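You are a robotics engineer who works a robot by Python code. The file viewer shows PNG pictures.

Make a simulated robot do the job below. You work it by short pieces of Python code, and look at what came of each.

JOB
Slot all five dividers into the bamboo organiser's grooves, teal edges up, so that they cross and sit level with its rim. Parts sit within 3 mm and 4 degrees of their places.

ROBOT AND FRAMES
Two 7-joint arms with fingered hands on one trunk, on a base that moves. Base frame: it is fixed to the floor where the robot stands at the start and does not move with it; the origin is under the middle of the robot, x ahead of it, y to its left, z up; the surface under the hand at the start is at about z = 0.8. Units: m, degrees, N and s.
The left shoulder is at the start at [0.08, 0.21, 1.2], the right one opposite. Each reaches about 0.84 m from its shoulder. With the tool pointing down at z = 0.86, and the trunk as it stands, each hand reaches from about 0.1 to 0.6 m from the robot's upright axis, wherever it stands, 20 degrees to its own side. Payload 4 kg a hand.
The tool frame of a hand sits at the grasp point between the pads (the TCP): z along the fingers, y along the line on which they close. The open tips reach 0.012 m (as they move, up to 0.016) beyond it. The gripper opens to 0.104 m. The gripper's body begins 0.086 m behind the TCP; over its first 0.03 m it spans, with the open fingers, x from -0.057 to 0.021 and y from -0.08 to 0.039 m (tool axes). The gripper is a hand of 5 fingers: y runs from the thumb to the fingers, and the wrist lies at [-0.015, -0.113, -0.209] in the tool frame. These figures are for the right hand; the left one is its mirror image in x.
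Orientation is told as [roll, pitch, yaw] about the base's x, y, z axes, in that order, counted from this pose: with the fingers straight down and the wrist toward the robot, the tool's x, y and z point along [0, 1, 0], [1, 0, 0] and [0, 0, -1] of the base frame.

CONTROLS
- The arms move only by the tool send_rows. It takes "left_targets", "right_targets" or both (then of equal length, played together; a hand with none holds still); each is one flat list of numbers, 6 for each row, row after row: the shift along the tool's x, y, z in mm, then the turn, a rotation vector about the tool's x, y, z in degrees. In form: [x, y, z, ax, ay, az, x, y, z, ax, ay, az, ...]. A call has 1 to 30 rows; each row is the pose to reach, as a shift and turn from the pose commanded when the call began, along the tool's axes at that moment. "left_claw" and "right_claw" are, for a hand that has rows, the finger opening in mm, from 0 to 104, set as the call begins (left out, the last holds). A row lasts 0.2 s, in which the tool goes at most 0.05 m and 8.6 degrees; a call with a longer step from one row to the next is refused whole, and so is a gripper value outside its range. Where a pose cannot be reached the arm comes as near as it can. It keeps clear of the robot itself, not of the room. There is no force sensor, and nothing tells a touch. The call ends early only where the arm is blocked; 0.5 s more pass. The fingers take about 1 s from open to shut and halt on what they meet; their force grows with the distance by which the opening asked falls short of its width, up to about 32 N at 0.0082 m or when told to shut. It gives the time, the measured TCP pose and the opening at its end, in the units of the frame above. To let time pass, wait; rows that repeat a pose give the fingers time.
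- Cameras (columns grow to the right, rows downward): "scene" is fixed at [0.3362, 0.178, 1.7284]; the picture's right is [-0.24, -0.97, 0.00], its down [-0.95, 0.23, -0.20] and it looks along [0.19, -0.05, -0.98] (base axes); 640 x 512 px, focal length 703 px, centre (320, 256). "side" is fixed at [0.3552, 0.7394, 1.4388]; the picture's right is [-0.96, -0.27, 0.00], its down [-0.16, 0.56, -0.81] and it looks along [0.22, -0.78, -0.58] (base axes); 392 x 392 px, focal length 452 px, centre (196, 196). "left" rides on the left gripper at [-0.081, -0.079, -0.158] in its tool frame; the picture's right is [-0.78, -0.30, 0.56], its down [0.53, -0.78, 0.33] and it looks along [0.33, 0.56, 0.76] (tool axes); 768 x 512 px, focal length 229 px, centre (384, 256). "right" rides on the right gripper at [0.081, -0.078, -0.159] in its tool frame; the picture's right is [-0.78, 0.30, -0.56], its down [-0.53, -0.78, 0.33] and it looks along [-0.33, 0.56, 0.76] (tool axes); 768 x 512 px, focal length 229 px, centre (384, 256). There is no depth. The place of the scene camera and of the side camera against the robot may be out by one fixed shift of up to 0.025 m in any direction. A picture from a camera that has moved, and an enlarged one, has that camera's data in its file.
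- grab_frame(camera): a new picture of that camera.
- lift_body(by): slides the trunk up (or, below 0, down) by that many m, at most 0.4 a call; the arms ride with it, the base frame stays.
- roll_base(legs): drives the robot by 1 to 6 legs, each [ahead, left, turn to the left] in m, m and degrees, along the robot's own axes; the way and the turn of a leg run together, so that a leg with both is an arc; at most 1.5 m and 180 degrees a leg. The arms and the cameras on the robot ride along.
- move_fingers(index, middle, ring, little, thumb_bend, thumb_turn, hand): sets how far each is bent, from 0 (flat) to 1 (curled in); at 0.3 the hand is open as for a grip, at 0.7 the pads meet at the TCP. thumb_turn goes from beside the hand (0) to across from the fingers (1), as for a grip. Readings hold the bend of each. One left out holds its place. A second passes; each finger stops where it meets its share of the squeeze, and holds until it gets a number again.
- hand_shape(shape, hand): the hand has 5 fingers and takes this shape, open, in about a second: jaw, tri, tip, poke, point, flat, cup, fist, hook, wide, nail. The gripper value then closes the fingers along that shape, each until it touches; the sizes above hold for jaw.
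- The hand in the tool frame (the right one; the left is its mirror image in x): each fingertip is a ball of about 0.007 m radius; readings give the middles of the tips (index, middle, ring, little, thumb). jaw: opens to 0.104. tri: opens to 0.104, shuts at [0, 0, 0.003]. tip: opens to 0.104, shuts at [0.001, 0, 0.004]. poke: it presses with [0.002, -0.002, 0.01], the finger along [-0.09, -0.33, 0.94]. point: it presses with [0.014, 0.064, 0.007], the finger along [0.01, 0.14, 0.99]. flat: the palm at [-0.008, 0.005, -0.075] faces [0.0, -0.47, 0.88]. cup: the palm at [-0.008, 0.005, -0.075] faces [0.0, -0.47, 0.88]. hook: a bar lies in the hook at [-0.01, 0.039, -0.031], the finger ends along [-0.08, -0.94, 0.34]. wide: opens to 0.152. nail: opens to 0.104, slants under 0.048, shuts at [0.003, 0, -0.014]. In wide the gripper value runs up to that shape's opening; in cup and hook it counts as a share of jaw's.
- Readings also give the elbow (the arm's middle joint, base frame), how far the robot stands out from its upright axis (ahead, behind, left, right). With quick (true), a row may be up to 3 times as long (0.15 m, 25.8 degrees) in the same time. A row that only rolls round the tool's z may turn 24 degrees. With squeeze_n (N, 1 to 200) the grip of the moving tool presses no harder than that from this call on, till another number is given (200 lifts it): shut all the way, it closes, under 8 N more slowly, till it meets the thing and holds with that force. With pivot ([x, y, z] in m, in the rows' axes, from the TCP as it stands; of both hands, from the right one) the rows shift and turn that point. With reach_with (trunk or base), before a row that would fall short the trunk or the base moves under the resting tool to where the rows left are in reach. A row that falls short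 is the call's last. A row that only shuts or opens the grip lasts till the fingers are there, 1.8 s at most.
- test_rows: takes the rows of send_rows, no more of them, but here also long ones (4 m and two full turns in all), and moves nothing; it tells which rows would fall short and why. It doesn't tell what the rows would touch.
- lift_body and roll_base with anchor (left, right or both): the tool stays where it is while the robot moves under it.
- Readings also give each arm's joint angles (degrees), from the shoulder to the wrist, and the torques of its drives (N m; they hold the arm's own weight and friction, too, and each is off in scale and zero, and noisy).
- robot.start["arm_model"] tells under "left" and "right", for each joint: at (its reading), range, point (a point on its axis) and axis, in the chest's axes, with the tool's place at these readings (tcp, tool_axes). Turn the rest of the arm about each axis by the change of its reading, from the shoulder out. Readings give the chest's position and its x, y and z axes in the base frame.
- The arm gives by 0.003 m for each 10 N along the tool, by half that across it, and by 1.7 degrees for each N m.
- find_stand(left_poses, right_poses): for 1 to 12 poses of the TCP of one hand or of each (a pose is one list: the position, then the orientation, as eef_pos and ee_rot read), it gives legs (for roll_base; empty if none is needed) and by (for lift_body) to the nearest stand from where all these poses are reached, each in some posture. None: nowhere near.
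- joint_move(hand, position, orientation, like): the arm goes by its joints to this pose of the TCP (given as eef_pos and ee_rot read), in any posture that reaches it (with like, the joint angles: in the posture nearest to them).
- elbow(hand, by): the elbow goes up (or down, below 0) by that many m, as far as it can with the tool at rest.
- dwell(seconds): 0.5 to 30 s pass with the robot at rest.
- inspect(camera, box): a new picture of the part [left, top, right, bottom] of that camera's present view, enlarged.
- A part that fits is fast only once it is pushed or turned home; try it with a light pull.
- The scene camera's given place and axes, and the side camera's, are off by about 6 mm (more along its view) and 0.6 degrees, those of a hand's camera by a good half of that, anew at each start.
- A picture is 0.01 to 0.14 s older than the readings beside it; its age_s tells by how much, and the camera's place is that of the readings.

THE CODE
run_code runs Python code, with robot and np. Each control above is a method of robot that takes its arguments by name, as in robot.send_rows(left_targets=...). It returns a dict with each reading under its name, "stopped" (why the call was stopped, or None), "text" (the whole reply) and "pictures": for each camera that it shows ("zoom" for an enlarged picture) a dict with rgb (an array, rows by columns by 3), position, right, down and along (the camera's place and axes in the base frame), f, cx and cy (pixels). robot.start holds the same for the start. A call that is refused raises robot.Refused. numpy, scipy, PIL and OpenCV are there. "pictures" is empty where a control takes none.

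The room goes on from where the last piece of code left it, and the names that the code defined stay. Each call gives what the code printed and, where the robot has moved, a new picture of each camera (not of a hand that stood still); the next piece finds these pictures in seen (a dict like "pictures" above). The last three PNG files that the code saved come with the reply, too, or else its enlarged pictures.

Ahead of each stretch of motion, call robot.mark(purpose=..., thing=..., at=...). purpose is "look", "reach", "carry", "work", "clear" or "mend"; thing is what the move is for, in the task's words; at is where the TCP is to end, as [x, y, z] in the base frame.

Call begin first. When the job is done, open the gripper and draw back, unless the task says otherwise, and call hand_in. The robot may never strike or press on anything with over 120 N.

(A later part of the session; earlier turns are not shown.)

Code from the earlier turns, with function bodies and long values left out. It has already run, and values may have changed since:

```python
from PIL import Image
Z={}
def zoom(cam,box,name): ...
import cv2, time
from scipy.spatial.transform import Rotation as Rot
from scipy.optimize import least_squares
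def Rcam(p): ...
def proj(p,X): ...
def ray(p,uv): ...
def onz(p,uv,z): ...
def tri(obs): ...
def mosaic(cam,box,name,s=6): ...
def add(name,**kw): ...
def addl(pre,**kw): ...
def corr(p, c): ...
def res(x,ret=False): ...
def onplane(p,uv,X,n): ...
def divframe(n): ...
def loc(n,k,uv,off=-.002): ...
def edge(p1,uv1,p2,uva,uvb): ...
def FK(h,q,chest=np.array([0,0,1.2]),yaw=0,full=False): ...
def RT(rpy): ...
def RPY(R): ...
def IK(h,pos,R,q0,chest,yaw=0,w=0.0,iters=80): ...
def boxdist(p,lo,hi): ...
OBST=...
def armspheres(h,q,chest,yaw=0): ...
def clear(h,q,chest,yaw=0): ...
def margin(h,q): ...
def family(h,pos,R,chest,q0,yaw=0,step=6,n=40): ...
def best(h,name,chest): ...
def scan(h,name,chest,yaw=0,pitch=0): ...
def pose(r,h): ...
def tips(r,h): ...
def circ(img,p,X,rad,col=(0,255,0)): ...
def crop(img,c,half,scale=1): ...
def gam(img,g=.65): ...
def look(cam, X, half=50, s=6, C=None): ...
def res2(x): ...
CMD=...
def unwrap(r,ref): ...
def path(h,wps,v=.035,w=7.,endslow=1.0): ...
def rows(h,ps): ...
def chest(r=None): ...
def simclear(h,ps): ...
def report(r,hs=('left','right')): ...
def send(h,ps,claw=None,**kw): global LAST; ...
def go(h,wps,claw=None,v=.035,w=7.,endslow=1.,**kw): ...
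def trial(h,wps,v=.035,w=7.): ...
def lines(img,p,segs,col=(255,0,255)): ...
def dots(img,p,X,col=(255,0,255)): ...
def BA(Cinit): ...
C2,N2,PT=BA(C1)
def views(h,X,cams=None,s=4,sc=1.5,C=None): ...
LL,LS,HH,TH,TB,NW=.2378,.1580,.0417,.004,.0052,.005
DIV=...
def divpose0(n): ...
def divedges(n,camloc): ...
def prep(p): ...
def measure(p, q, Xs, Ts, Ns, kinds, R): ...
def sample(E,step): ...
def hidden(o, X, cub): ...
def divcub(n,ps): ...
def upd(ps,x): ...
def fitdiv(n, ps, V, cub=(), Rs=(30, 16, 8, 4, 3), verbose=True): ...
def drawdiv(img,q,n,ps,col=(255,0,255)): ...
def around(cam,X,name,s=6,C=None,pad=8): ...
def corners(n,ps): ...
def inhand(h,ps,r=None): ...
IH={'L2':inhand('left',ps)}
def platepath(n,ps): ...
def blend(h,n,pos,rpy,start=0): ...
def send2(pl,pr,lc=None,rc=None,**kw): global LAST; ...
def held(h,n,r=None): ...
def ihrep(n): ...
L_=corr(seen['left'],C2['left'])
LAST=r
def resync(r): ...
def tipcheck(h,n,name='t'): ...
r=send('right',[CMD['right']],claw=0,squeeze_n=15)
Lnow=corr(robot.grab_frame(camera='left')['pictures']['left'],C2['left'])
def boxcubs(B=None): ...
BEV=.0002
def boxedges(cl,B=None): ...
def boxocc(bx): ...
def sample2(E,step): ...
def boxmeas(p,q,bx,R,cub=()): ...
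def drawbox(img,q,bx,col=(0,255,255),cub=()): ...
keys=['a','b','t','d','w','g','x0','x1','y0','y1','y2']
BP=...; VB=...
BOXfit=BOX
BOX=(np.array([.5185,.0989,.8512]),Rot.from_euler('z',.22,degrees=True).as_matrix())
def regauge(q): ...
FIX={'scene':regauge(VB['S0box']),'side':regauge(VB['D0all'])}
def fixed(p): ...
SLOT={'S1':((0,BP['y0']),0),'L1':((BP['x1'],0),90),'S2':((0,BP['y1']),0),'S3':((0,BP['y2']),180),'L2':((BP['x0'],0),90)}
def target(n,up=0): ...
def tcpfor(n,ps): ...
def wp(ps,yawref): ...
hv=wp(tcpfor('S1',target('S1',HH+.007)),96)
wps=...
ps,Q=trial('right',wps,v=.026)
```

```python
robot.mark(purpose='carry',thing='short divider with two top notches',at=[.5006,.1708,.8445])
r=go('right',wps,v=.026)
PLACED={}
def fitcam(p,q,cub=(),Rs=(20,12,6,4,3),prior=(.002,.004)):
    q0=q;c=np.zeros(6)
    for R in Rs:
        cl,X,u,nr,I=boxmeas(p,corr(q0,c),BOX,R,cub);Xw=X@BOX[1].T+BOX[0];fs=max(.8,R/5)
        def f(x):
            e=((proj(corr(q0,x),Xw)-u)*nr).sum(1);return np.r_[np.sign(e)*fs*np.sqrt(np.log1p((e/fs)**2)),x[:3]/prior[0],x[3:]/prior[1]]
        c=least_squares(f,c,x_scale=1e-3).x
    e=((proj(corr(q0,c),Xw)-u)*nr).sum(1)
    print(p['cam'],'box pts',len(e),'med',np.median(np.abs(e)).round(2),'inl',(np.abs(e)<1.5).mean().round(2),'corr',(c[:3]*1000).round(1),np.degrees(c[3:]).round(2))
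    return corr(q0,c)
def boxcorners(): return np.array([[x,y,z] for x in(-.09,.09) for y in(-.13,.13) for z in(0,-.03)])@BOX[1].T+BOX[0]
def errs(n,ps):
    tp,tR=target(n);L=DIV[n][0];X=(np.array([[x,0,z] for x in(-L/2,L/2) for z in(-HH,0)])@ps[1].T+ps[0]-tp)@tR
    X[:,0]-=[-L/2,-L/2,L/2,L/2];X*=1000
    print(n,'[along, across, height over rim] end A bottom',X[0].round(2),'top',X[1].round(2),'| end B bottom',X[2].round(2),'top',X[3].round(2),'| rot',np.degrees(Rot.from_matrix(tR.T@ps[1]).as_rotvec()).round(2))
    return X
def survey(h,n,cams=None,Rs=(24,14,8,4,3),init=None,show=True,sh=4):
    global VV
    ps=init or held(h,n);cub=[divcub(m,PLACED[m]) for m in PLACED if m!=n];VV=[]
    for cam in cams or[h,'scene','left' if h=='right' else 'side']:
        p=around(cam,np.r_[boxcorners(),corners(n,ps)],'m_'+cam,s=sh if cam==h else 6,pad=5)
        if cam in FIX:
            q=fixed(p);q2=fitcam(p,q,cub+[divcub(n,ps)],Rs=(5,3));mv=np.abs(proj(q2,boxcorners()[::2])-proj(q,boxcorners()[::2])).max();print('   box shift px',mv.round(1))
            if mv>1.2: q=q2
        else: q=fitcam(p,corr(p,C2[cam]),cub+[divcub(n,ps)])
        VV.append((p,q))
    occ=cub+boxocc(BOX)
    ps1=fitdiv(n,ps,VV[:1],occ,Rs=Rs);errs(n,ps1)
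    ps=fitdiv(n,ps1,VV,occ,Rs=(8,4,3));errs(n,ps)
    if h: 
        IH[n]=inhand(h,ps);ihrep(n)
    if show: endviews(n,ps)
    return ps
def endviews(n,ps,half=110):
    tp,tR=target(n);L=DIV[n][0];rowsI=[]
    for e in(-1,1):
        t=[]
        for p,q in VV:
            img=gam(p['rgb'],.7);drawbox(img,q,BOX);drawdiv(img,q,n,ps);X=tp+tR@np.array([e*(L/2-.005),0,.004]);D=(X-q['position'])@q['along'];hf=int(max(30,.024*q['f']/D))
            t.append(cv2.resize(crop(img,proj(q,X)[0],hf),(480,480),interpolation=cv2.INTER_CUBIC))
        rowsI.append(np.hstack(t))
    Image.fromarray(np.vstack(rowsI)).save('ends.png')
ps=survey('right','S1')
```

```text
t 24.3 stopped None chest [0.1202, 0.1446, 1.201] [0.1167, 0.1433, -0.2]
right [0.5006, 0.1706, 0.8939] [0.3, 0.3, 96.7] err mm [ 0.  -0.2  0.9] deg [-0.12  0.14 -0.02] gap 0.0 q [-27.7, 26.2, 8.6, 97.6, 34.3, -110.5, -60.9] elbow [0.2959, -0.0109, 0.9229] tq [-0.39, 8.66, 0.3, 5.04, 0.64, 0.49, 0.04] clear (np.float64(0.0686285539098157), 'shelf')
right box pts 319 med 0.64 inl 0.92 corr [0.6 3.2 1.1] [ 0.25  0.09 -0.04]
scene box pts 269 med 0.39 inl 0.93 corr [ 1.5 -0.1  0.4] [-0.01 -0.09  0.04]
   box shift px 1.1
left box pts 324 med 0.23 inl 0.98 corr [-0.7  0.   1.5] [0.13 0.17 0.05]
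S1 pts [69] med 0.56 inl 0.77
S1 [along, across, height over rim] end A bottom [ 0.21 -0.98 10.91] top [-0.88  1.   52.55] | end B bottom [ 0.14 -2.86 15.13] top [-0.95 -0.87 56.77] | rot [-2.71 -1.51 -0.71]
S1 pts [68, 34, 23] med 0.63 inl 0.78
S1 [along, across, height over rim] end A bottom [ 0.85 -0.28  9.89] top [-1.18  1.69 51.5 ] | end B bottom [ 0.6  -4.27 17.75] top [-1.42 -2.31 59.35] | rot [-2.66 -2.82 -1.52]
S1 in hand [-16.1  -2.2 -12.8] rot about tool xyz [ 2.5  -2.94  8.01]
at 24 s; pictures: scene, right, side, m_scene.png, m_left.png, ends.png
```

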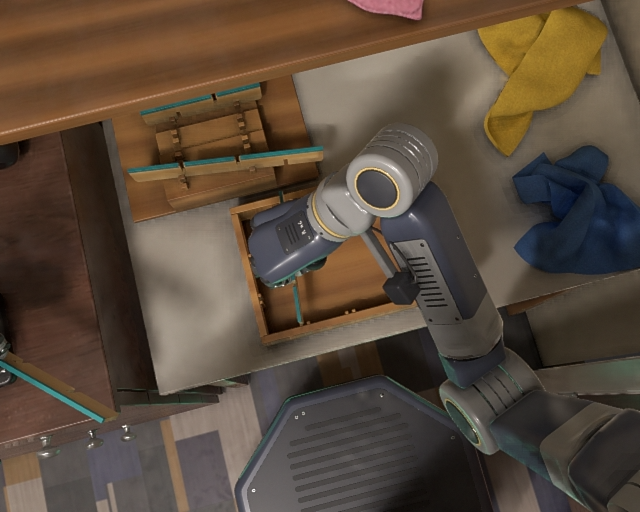

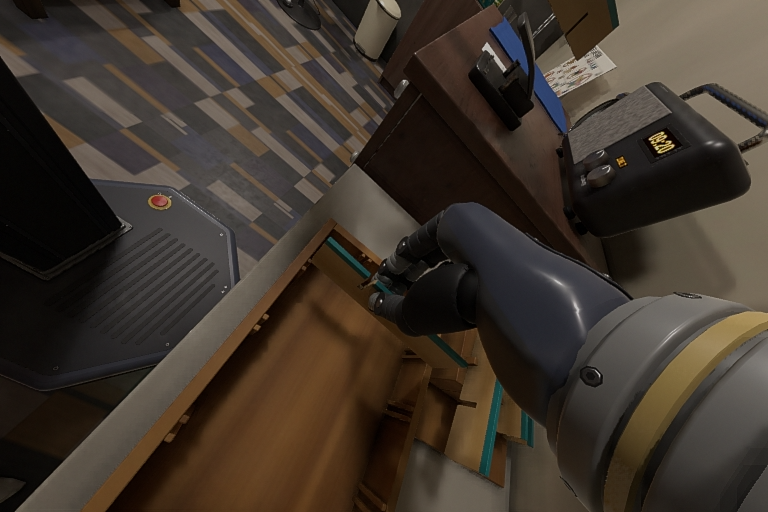

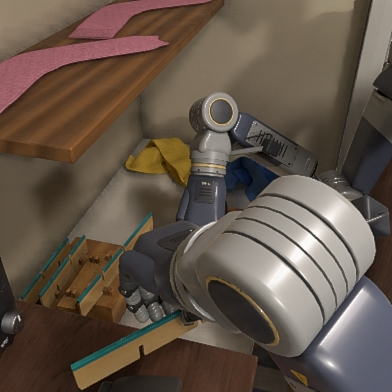

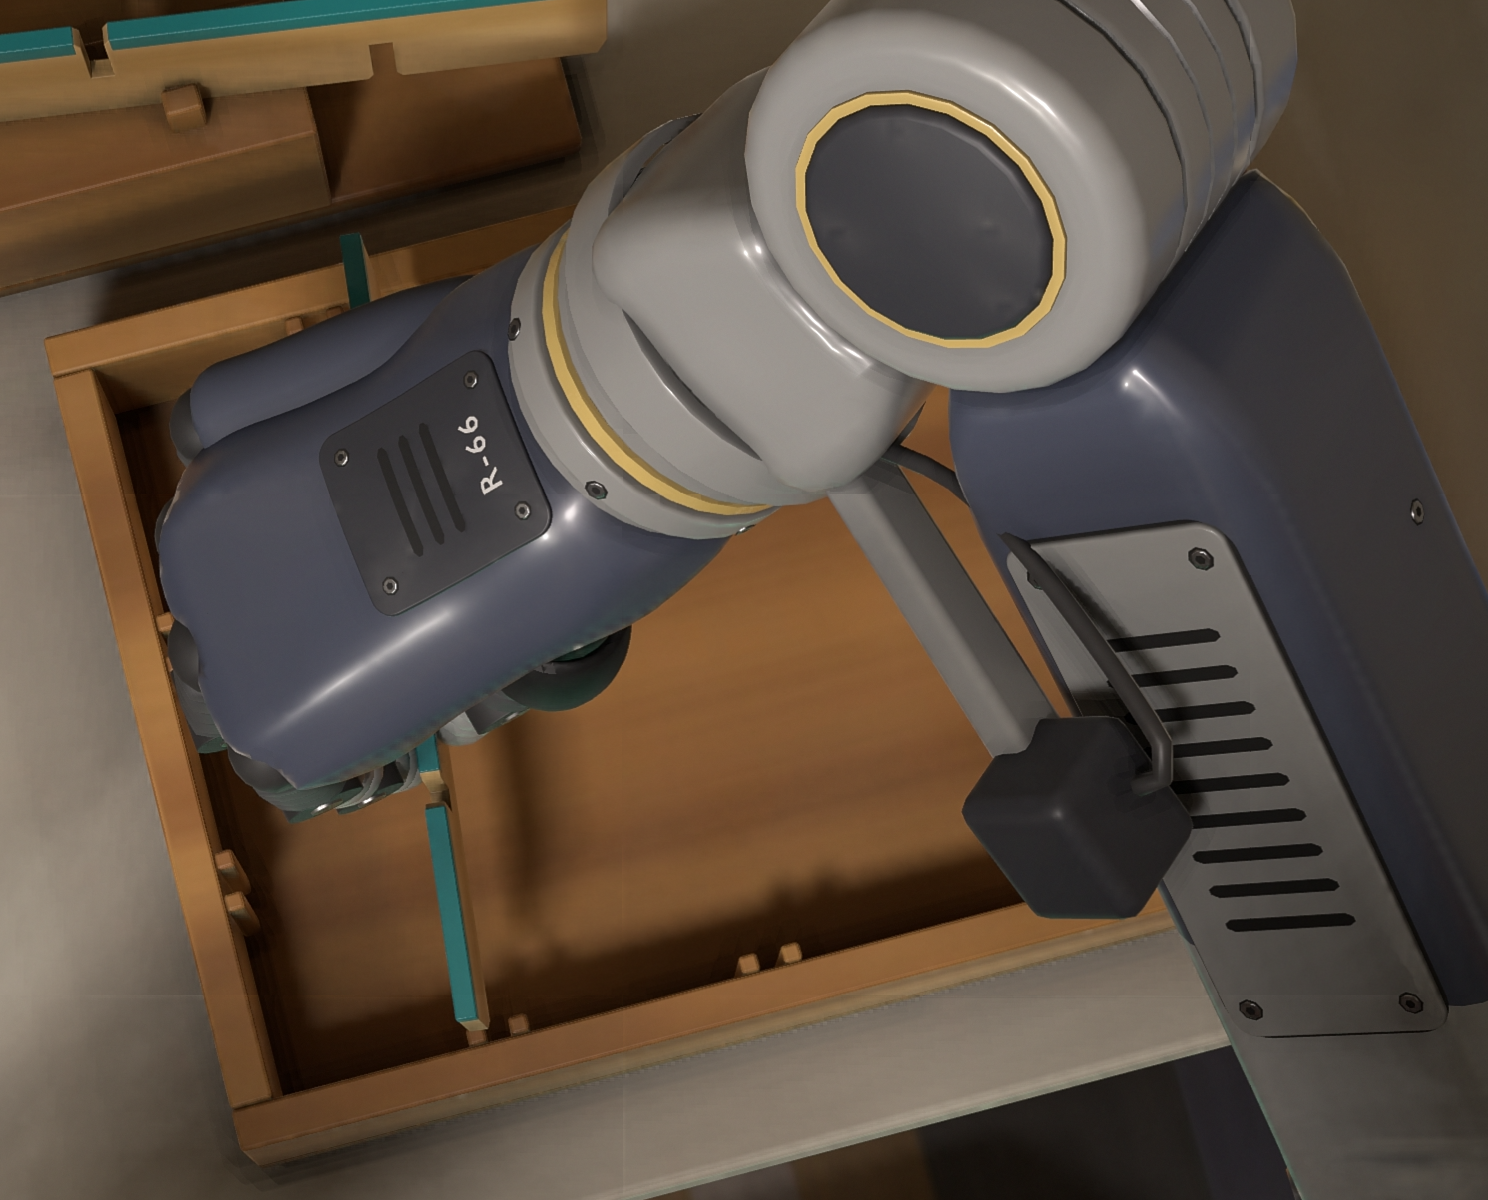

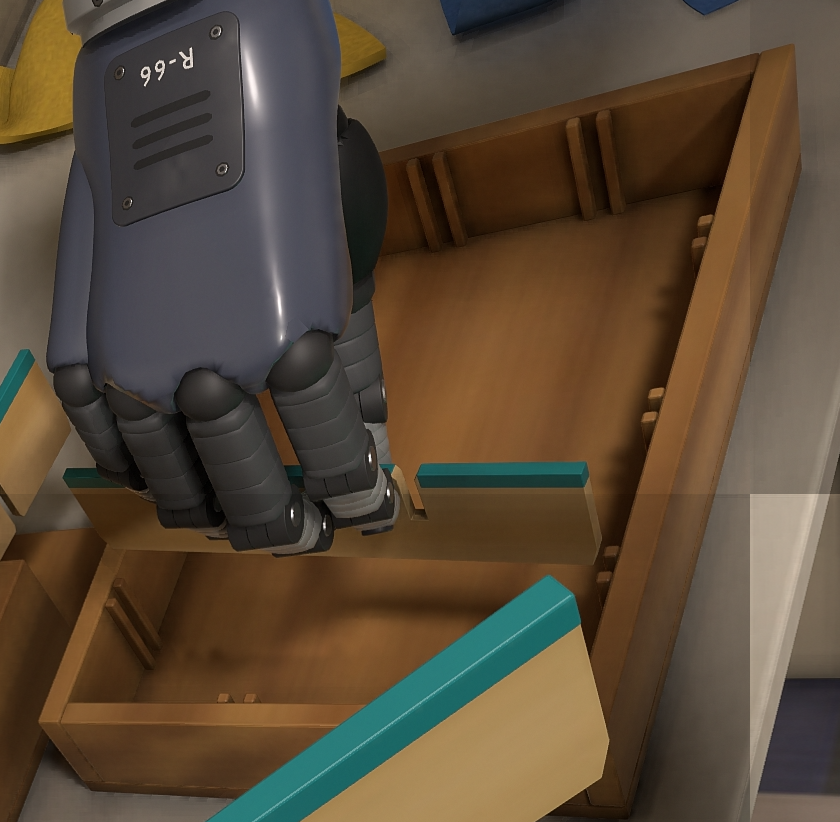

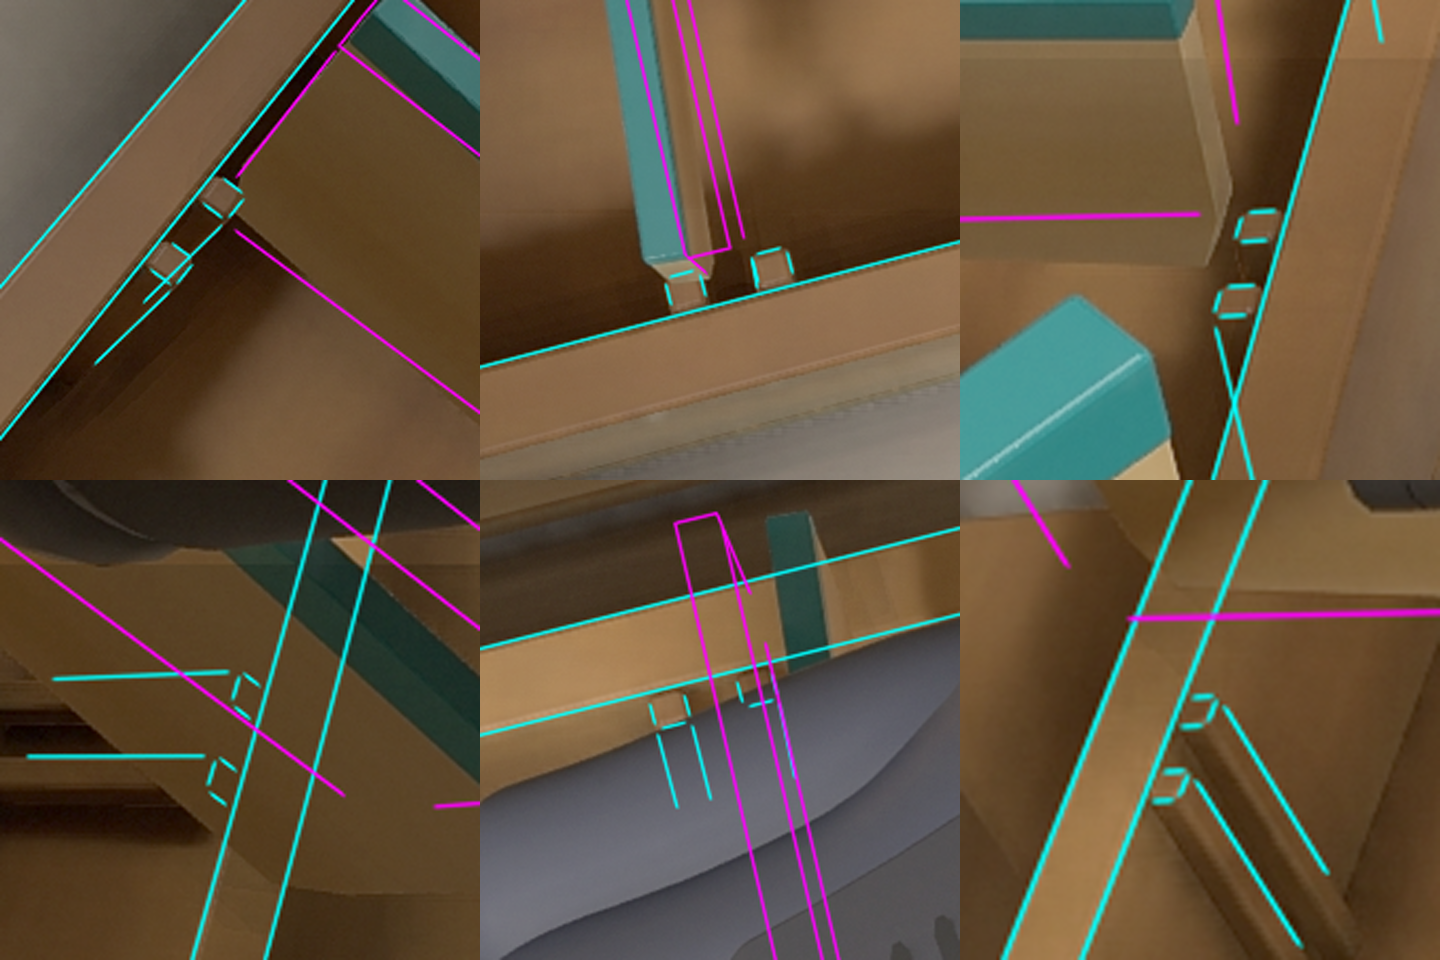

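```python
print(r['right_fingertips'],r['right_bend'])
def score(n,ps,V,cub):
    tot=0
    for p,q in V:
        X,T,N,K=sample(divedges(n,(q['position']-ps[0])@ps[1]),.002);Xw=X@ps[1].T+ps[0]
        v=~hidden(q['position'],Xw,cub);u,nr,sg=measure(p,q,Xw[v],T[v]@ps[1].T,N[v]@ps[1].T,K[v],3)
        tot+=((sg>0)&(np.abs(((proj(q,Xw[v])-u)*nr).sum(1))<1.5)).sum()
    return tot
def multifit(n,ps,V,cub,piv,yaws=(-8,-4,0,4,8),tilts=(0,)):
    best=None
    for a in yaws:
        for b in tilts:
            G=Rot.from_rotvec(ps[1]@np.radians([b,0,a])).as_matrix();p1=(piv+G@(ps[0]-piv),G@ps[1])
            p1=fitdiv(n,p1,V,cub,Rs=(28,16,8,4),verbose=False);sc=score(n,p1,V,cub)
            if best is None or sc>best[0]: best=(sc,p1)
    return fitdiv(n,best[1],V,cub,Rs=(4,3))
IH['S1']=(np.array([-.0175,-.0022,-.0069]),Rot.from_rotvec(np.radians([0,0,6.5])).as_matrix()@np.diag([-1,1,-1.]))
ps=multifit('S1',held('right','S1'),VV,boxocc(BOX),pose(r,'right')[0]);errs('S1',ps);IH['S1']=inhand('right',ps);ihrep('S1')
errs('S1',fitdiv('S1',ps,VV[:1],boxocc(BOX),Rs=(4,3)));errs('S1',fitdiv('S1',ps,VV[1:],boxocc(BOX),Rs=(4,3)))
endviews('S1',ps)
p=look('right',CMD['right'][0],C=C2,s=5);img=gam(p['rgb']);q=corr(p,C2['right']);circ(img,q,tips(r,'right'),.007);Image.fromarray(cv2.resize(img,None,fx=1.6,fy=1.6,interpolation=cv2.INTER_CUBIC)).save('t.png')
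```

```text
[[0.0061, 0.0084, 0.0048], [-0.0095, 0.0051, 0.0036], [-0.0274, 0.002, -0.0005], [-0.0423, 0.0027, -0.0121], [0.0003, -0.0069, 0.003]] [0.69, 0.71, 0.71, 0.71, 0.7, 1.0]
S1 pts [167, 117, 157] med 0.35 inl 0.89
S1 [along, across, height over rim] end A bottom [0.9  3.36 5.7 ] top [-0.31  5.57 47.32] | end B bottom [ -0.05 -13.01  11.12] top [ -1.25 -10.8   52.75] | rot [-2.94 -1.82 -6.  ]
S1 in hand [-16.4  -4.5  -7.4] rot about tool xyz [ 2.71 -1.92 12.49]
S1 pts [168] med 0.16 inl 0.99
S1 [along, across, height over rim] end A bottom [0.31 2.51 7.68] top [-0.5   4.14 49.34] | end B bottom [ -0.49 -12.95  11.34] top [ -1.3  -11.32  53.  ] | rot [-2.19 -1.22 -5.64]
S1 pts [116, 157] med 0.28 inl 0.99
S1 [along, across, height over rim] end A bottom [0.95 3.33 6.04] top [-0.2   5.76 47.65] | end B bottom [  0.01 -13.03  11.33] top [ -1.14 -10.61  52.94] | rot [-3.25 -1.75 -6.  ]
at 24 s; pictures: ends.png, t.png
```

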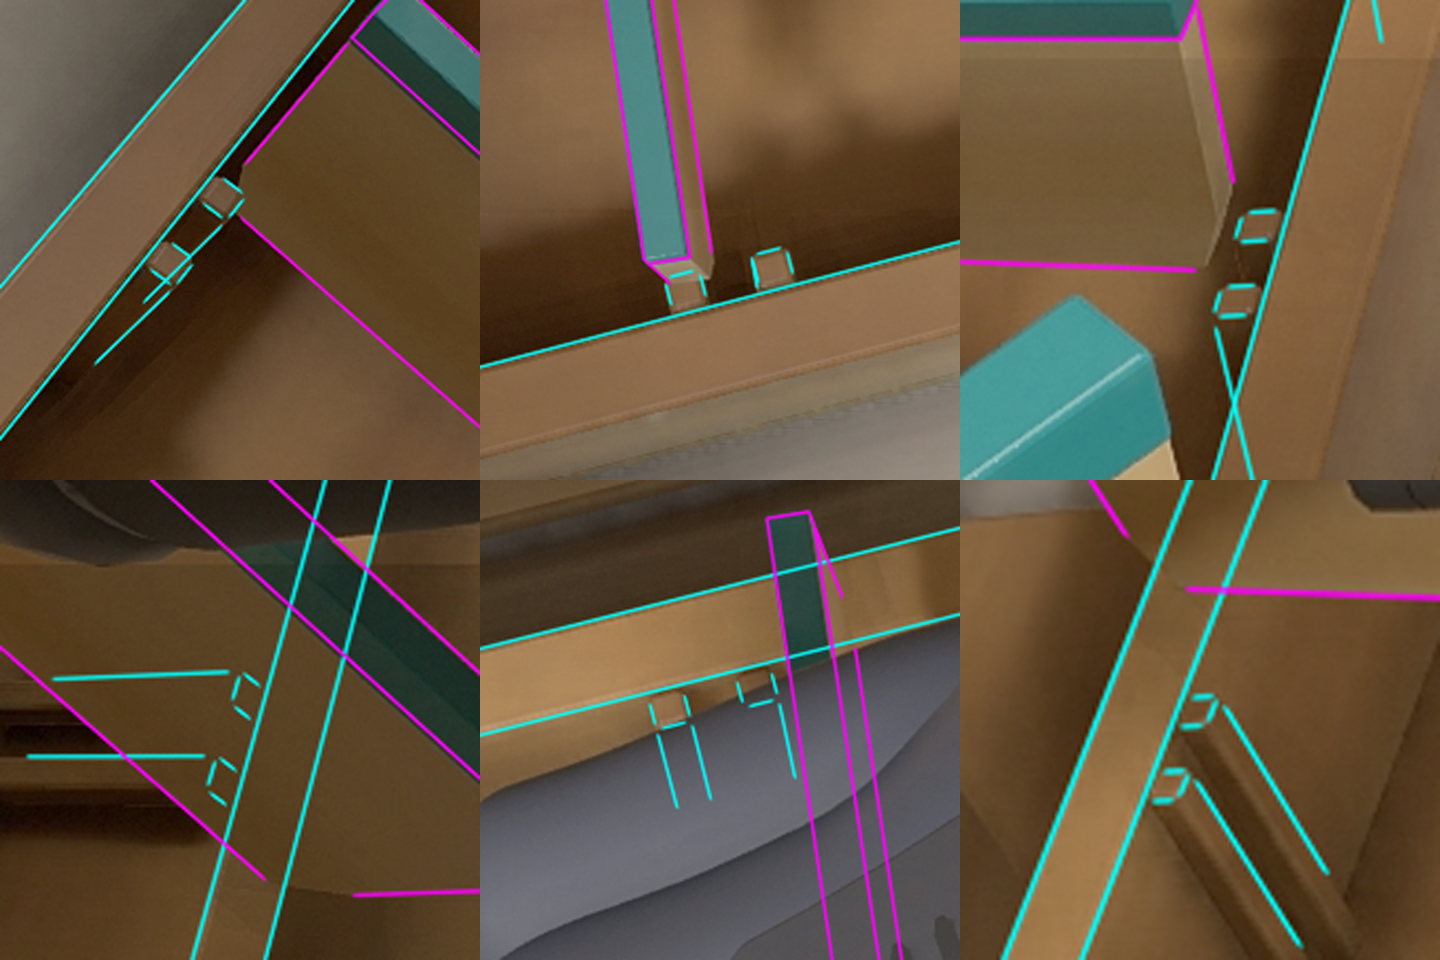

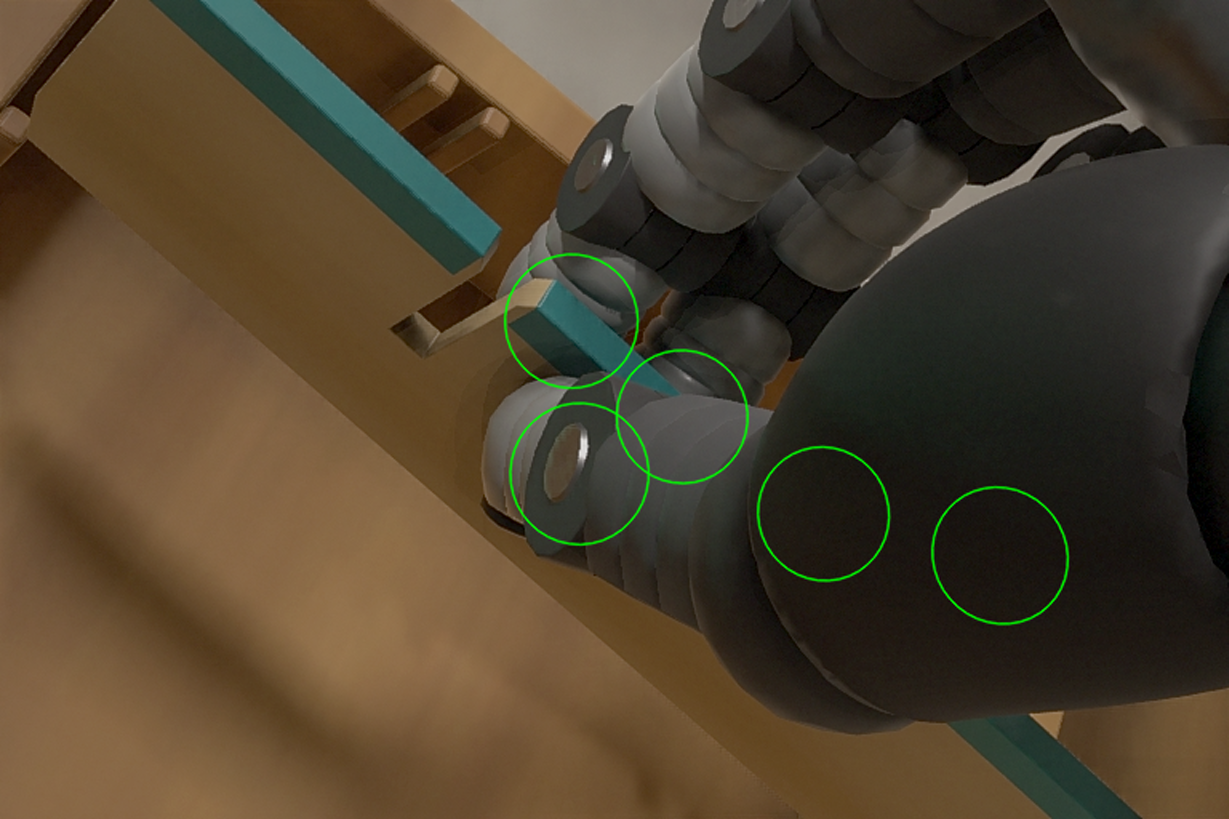

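```python
def rob(e,fs): return np.sign(e)*fs*np.sqrt(np.log1p((e/fs)**2))
def joint(n,ps,V,cub=(),Rs=(6,4,3),verbose=True):
    cs=[np.zeros(6) for v in V]
    for R in Rs:
        M=[]
        for (p,q0),c in zip(V,cs):
            q=corr(q0,c);cl,Xb,ub,nb,I=boxmeas(p,q,BOX,R,list(cub)+[divcub(n,ps)])
            X,T,N,K=sample(divedges(n,(q['position']-ps[0])@ps[1]),.002);Xw=X@ps[1].T+ps[0]
            v=~hidden(q['position'],Xw,list(cub)+boxocc(BOX));X,T,N,K,Xw=X[v],T[v],N[v],K[v],Xw[v]
            u,nr,sg=measure(p,q,Xw,T@ps[1].T,N@ps[1].T,K,R);g=sg>0
            M.append((q0,Xb@BOX[1].T+BOX[0],ub,nb,X[g],u[g],nr[g],p['cam']))
        def f(x,ret=False):
            a,B=upd(ps,x[:6]);o=[];det=[]
            for j,(q0,Xb,ub,nb,X,u,nr,cam) in enumerate(M):
                c=x[6+6*j:12+6*j];q=corr(q0,c);e1=((proj(q,Xb)-ub)*nb).sum(1) if len(Xb) else np.zeros(0);e2=((proj(q,X@B.T+a)-u)*nr).sum(1) if len(X) else np.zeros(0)
                o+=[rob(e1,1.),rob(e2,1.),c/np.array(([.0003]*3+[.0003]*3) if cam in FIX else ([.002]*3+[.005]*3))];det.append((cam,len(e1),round(float(np.median(np.abs(e1))),2) if len(e1) else 0,len(e2),round(float(np.median(np.abs(e2))),2) if len(e2) else 0,(c[:3]*1000).round(1).tolist()))
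            return det if ret else np.concatenate(o+[x[:6]/.05])
        s=least_squares(f,np.r_[np.zeros(6),np.concatenate(cs)],x_scale=1e-3,max_nfev=25);det=f(s.x,True)
        ps=upd(ps,s.x[:6]);cs=[s.x[6+6*j:12+6*j] for j in range(len(V))]
    if verbose: print(det)
    return ps,[(p,corr(q0,c)) for (p,q0),c in zip(V,cs)]
ps,VV=joint('S1',ps,VV);errs('S1',ps);IH['S1']=inhand('right',ps);ihrep('S1');endviews('S1',ps)
p,q=VV[0];img=gam(p['rgb']);drawbox(img,q,BOX);drawdiv(img,q,'S1',ps);Image.fromarray(img).save('t.png')
```

```text
[('right', 324, 0.65, 170, 0.38, [1.3, -0.5, 0.2]), ('scene', 269, 0.42, 117, 0.33, [0.1, 0.0, 0.1]), ('left', 331, 0.22, 157, 0.33, [-0.2, -0.4, -0.5])]
S1 [along, across, height over rim] end A bottom [0.83 3.37 6.08] top [-0.28  5.62 47.7 ] | end B bottom [ -0.1  -13.02  11.15] top [ -1.21 -10.77  52.77] | rot [-3.01 -1.68 -6.  ]
S1 in hand [-16.4  -4.5  -7.6] rot about tool xyz [ 2.78 -1.78 12.49]
at 24 s; pictures: ends.png, t.png
```

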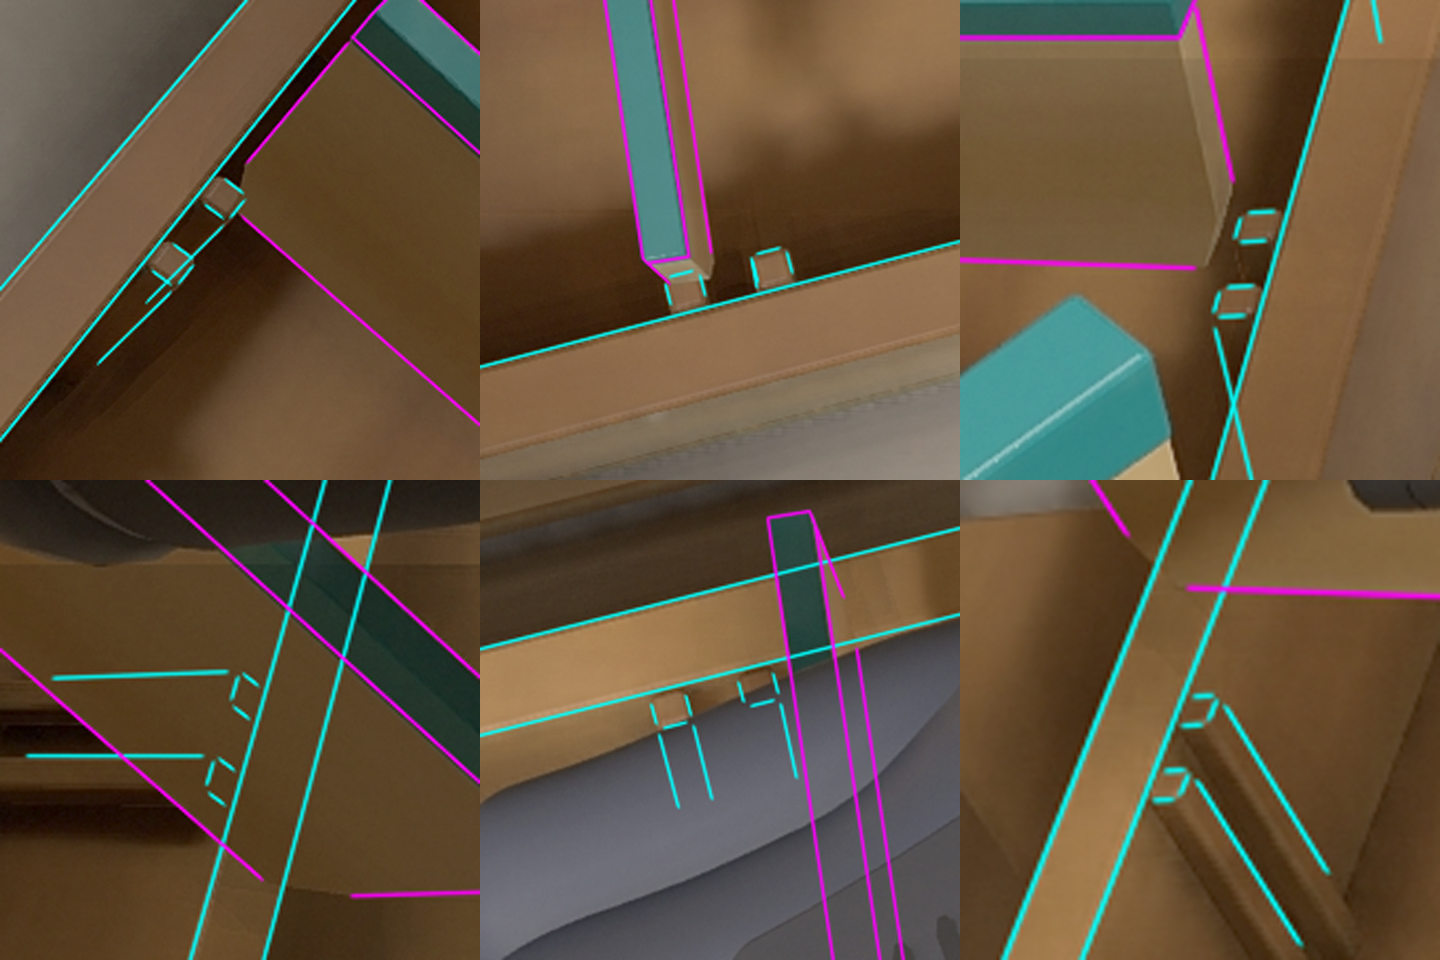

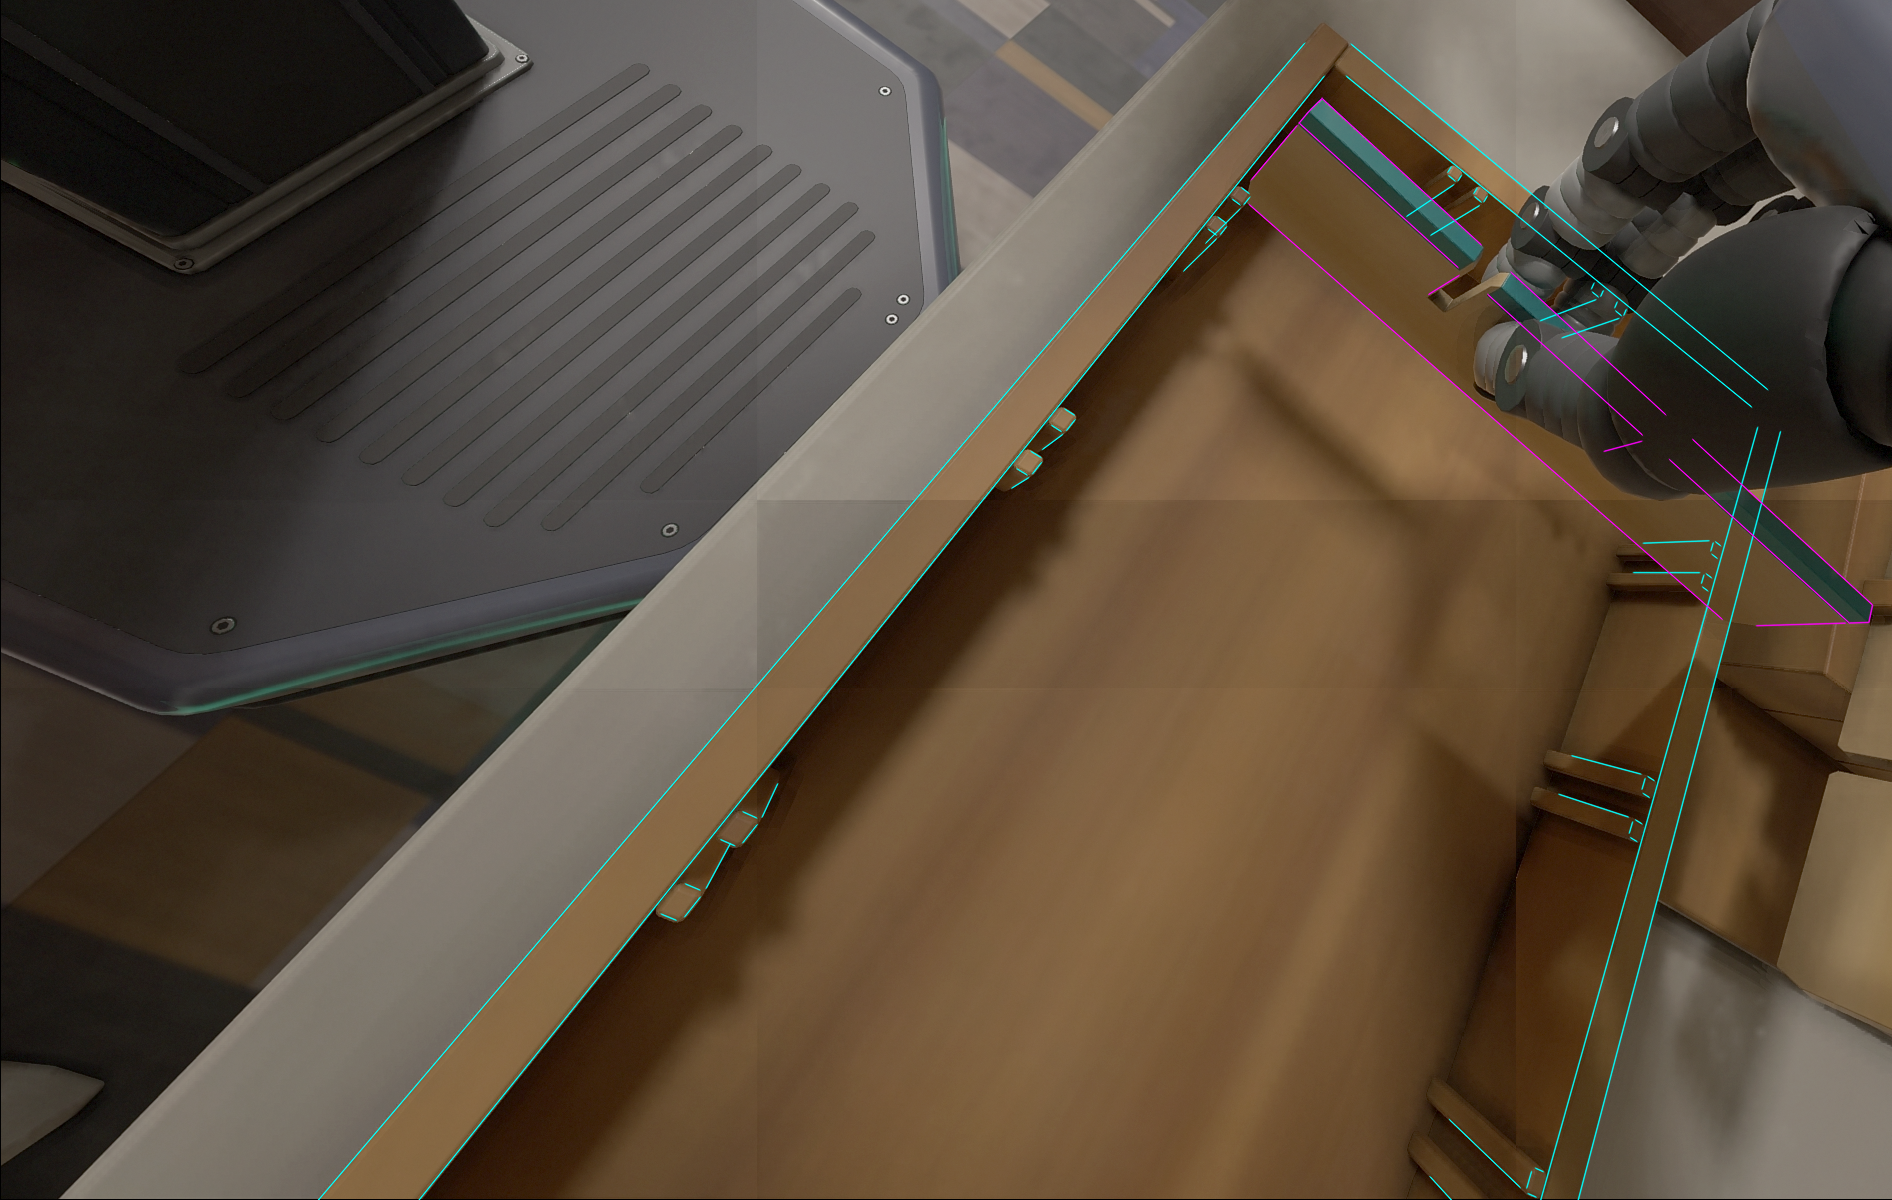

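```python
def corrected(h,ps,tgt):
    # command that moves the measured plate pose ps to tgt
    G=tgt[1]@ps[1].T;pm,Rm=pose(LAST,h);pc,Rc=CMD[h]
    return pc+(tgt[0]+G@(pm-ps[0])-pm),G@Rc
def survey(h,n,cams=None,init=None,show=True,sh=4,multi=False,Rs=(16,8,4)):
    global VV
    ps=init or held(h,n);cub=[divcub(m,PLACED[m]) for m in PLACED if m!=n];VV=[]
    for cam in cams or[h,'scene','left' if h=='right' else 'side']:
        p=around(cam,np.r_[boxcorners(),corners(n,ps)],'m_'+cam,s=sh if cam==h else 6,pad=5)
        if cam in FIX:
            q=fixed(p);q2=fitcam(p,q,cub+[divcub(n,ps)],Rs=(8,5,3));mv=np.abs(proj(q2,boxcorners()[::2])-proj(q,boxcorners()[::2])).max();print('   box shift px',mv.round(1))
            if mv>1.8: q=q2
        else: q=fitcam(p,corr(p,C2[cam]),cub+[divcub(n,ps)])
        VV.append((p,q))
    occ=cub+boxocc(BOX)
    ps=multifit(n,ps,VV,occ,pose(LAST,h)[0],yaws=(-6,-3,0,3,6)) if multi else fitdiv(n,ps,VV,occ,Rs=Rs)
    ps,VV=joint(n,ps,VV,cub);errs(n,ps)
    if h: IH[n]=inhand(h,ps);ihrep(n)
    import os
    for p,q in VV:
        try: os.remove('m_'+p['cam']+'.png')
        except: pass
    if show: endviews(n,ps)
    return ps
c=corrected('right',ps,target('S1',HH+.0025));print(wp(c,100))
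r=go('right',[wp(c,100)],v=.008,w=3)
ps=survey('right','S1')
```

```text
(array([0.5009026 , 0.17193771, 0.88760333]), array([  1.3164132 ,  -3.05055312, 102.69661929]))
t 25.8 stopped None chest [0.1202, 0.1446, 1.2007] [0.1167, 0.1433, -0.2]
right [0.5013, 0.1721, 0.8883] [1.1, -2.9, 102.5] err mm [0.4 0.2 0.7] deg [-0.1  -0.24 -0.21] gap 0.0 q [-27.7, 27.4, 11.1, 93.3, 38.0, -112.1, -67.4] elbow [0.2997, -0.0074, 0.9239] tq [-0.35, 9.84, 0.19, 4.52, 0.67, 0.34, 0.03] clear (np.float64(0.06684370953502208), 'shelf')
right box pts 317 med 0.43 inl 0.86 corr [ 0.8  1.8 -0.3] [0.42 0.08 0.1 ]
scene box pts 307 med 0.35 inl 0.94 corr [ 2.1 -0.2  0.5] [-0.02 -0.14  0.04]
   box shift px 1.3
left box pts 320 med 0.21 inl 0.99 corr [-0.6 -0.   1.5] [0.14 0.14 0.04]
S1 pts [164, 78, 156] med 0.28 inl 0.91
[('right', 320, 0.49, 164, 0.35, [0.3, -0.3, 0.1]), ('scene', 300, 0.41, 78, 0.14, [0.0, -0.0, 0.3]), ('left', 321, 0.2, 155, 0.31, [-0.5, -0.5, -0.3])]
S1 [along, across, height over rim] end A bottom [0.57 1.6  3.15] top [ 0.29  1.32 44.85] | end B bottom [0.57 1.26 4.23] top [ 0.28  0.99 45.93] | rot [ 0.38 -0.39 -0.12]
S1 in hand [-16.6  -3.6  -8.8] rot about tool xyz [ 2.43 -1.84 12.41]
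at 26 s; pictures: scene, right, side, ends.png
```

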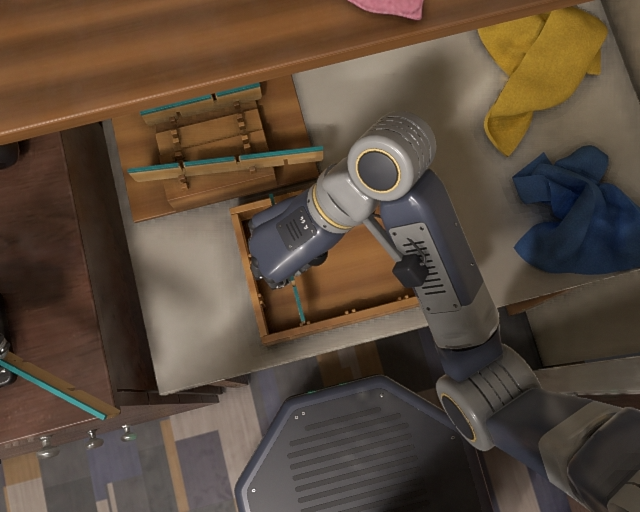

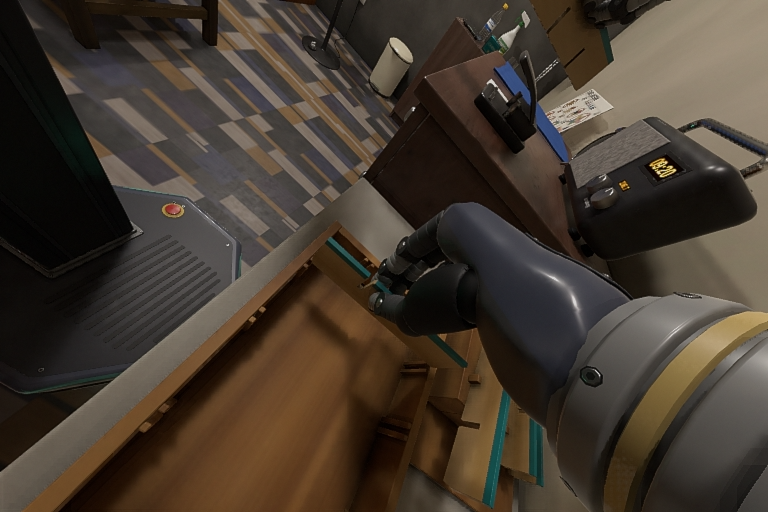

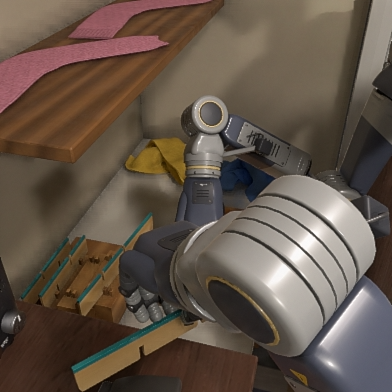

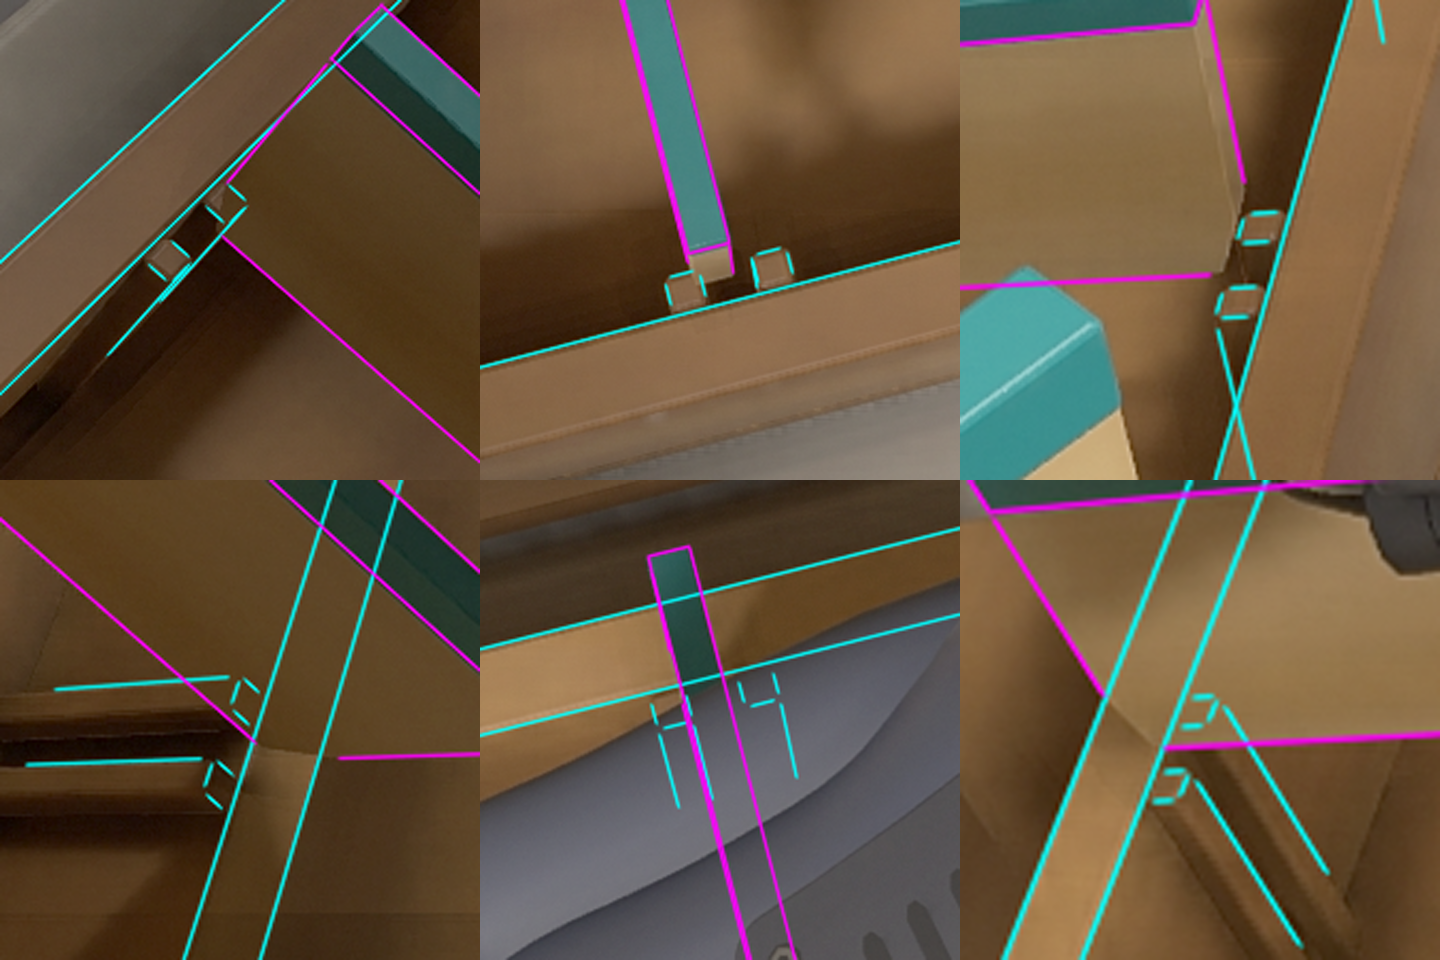

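```python
c=corrected('right',ps,target('S1',HH+.0015));print(wp(c,100))
r=go('right',[wp(c,100)],v=.008,w=3)
ps=survey('right','S1')
```

```text
(array([0.50056557, 0.17069215, 0.88553315]), array([  1.7820381 ,  -2.76593931, 102.79381605]))
t 26.3 stopped None chest [0.1201, 0.1446, 1.2007] [0.1167, 0.1433, -0.2]
right [0.4994, 0.1712, 0.8862] [1.9, -2.7, 102.5] err mm [-1.2  0.5  0.7] deg [-0.09  0.1  -0.29] gap 0.0 q [-27.6, 27.5, 11.0, 92.8, 37.9, -112.4, -67.1] elbow [0.3019, -0.0087, 0.9239] tq [0.25, 9.68, 0.3, 4.49, 0.62, 0.29, 0.03] clear (np.float64(0.06730446074055593), 'shelf')
right box pts 317 med 0.48 inl 0.83 corr [0.8 1.1 0.5] [0.28 0.17 0.  ]
scene box pts 308 med 0.35 inl 0.92 corr [ 2.1 -0.3  0.6] [-0.02 -0.13  0.04]
   box shift px 1.3
left box pts 312 med 0.21 inl 0.98 corr [-0.5 -0.1  1.4] [0.13 0.14 0.04]
S1 pts [172, 80, 174] med 0.32 inl 0.95
[('right', 313, 0.53, 172, 0.29, [0.3, -0.3, 0.0]), ('scene', 303, 0.39, 89, 0.12, [0.0, 0.0, 0.3]), ('left', 310, 0.22, 178, 0.47, [-0.7, -0.2, -0.2])]
S1 [along, across, height over rim] end A bottom [-1.03 -0.2   4.08] top [ 0.42  0.01 45.75] | end B bottom [-1.15  2.46 -1.46] top [ 0.3   2.68 40.22] | rot [-0.28  2.    0.97]
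S1 in hand [-18.6  -3.   -8.8] rot about tool xyz [ 2.57 -0.13 11.4 ]
at 26 s; pictures: scene, side, ends.png
```

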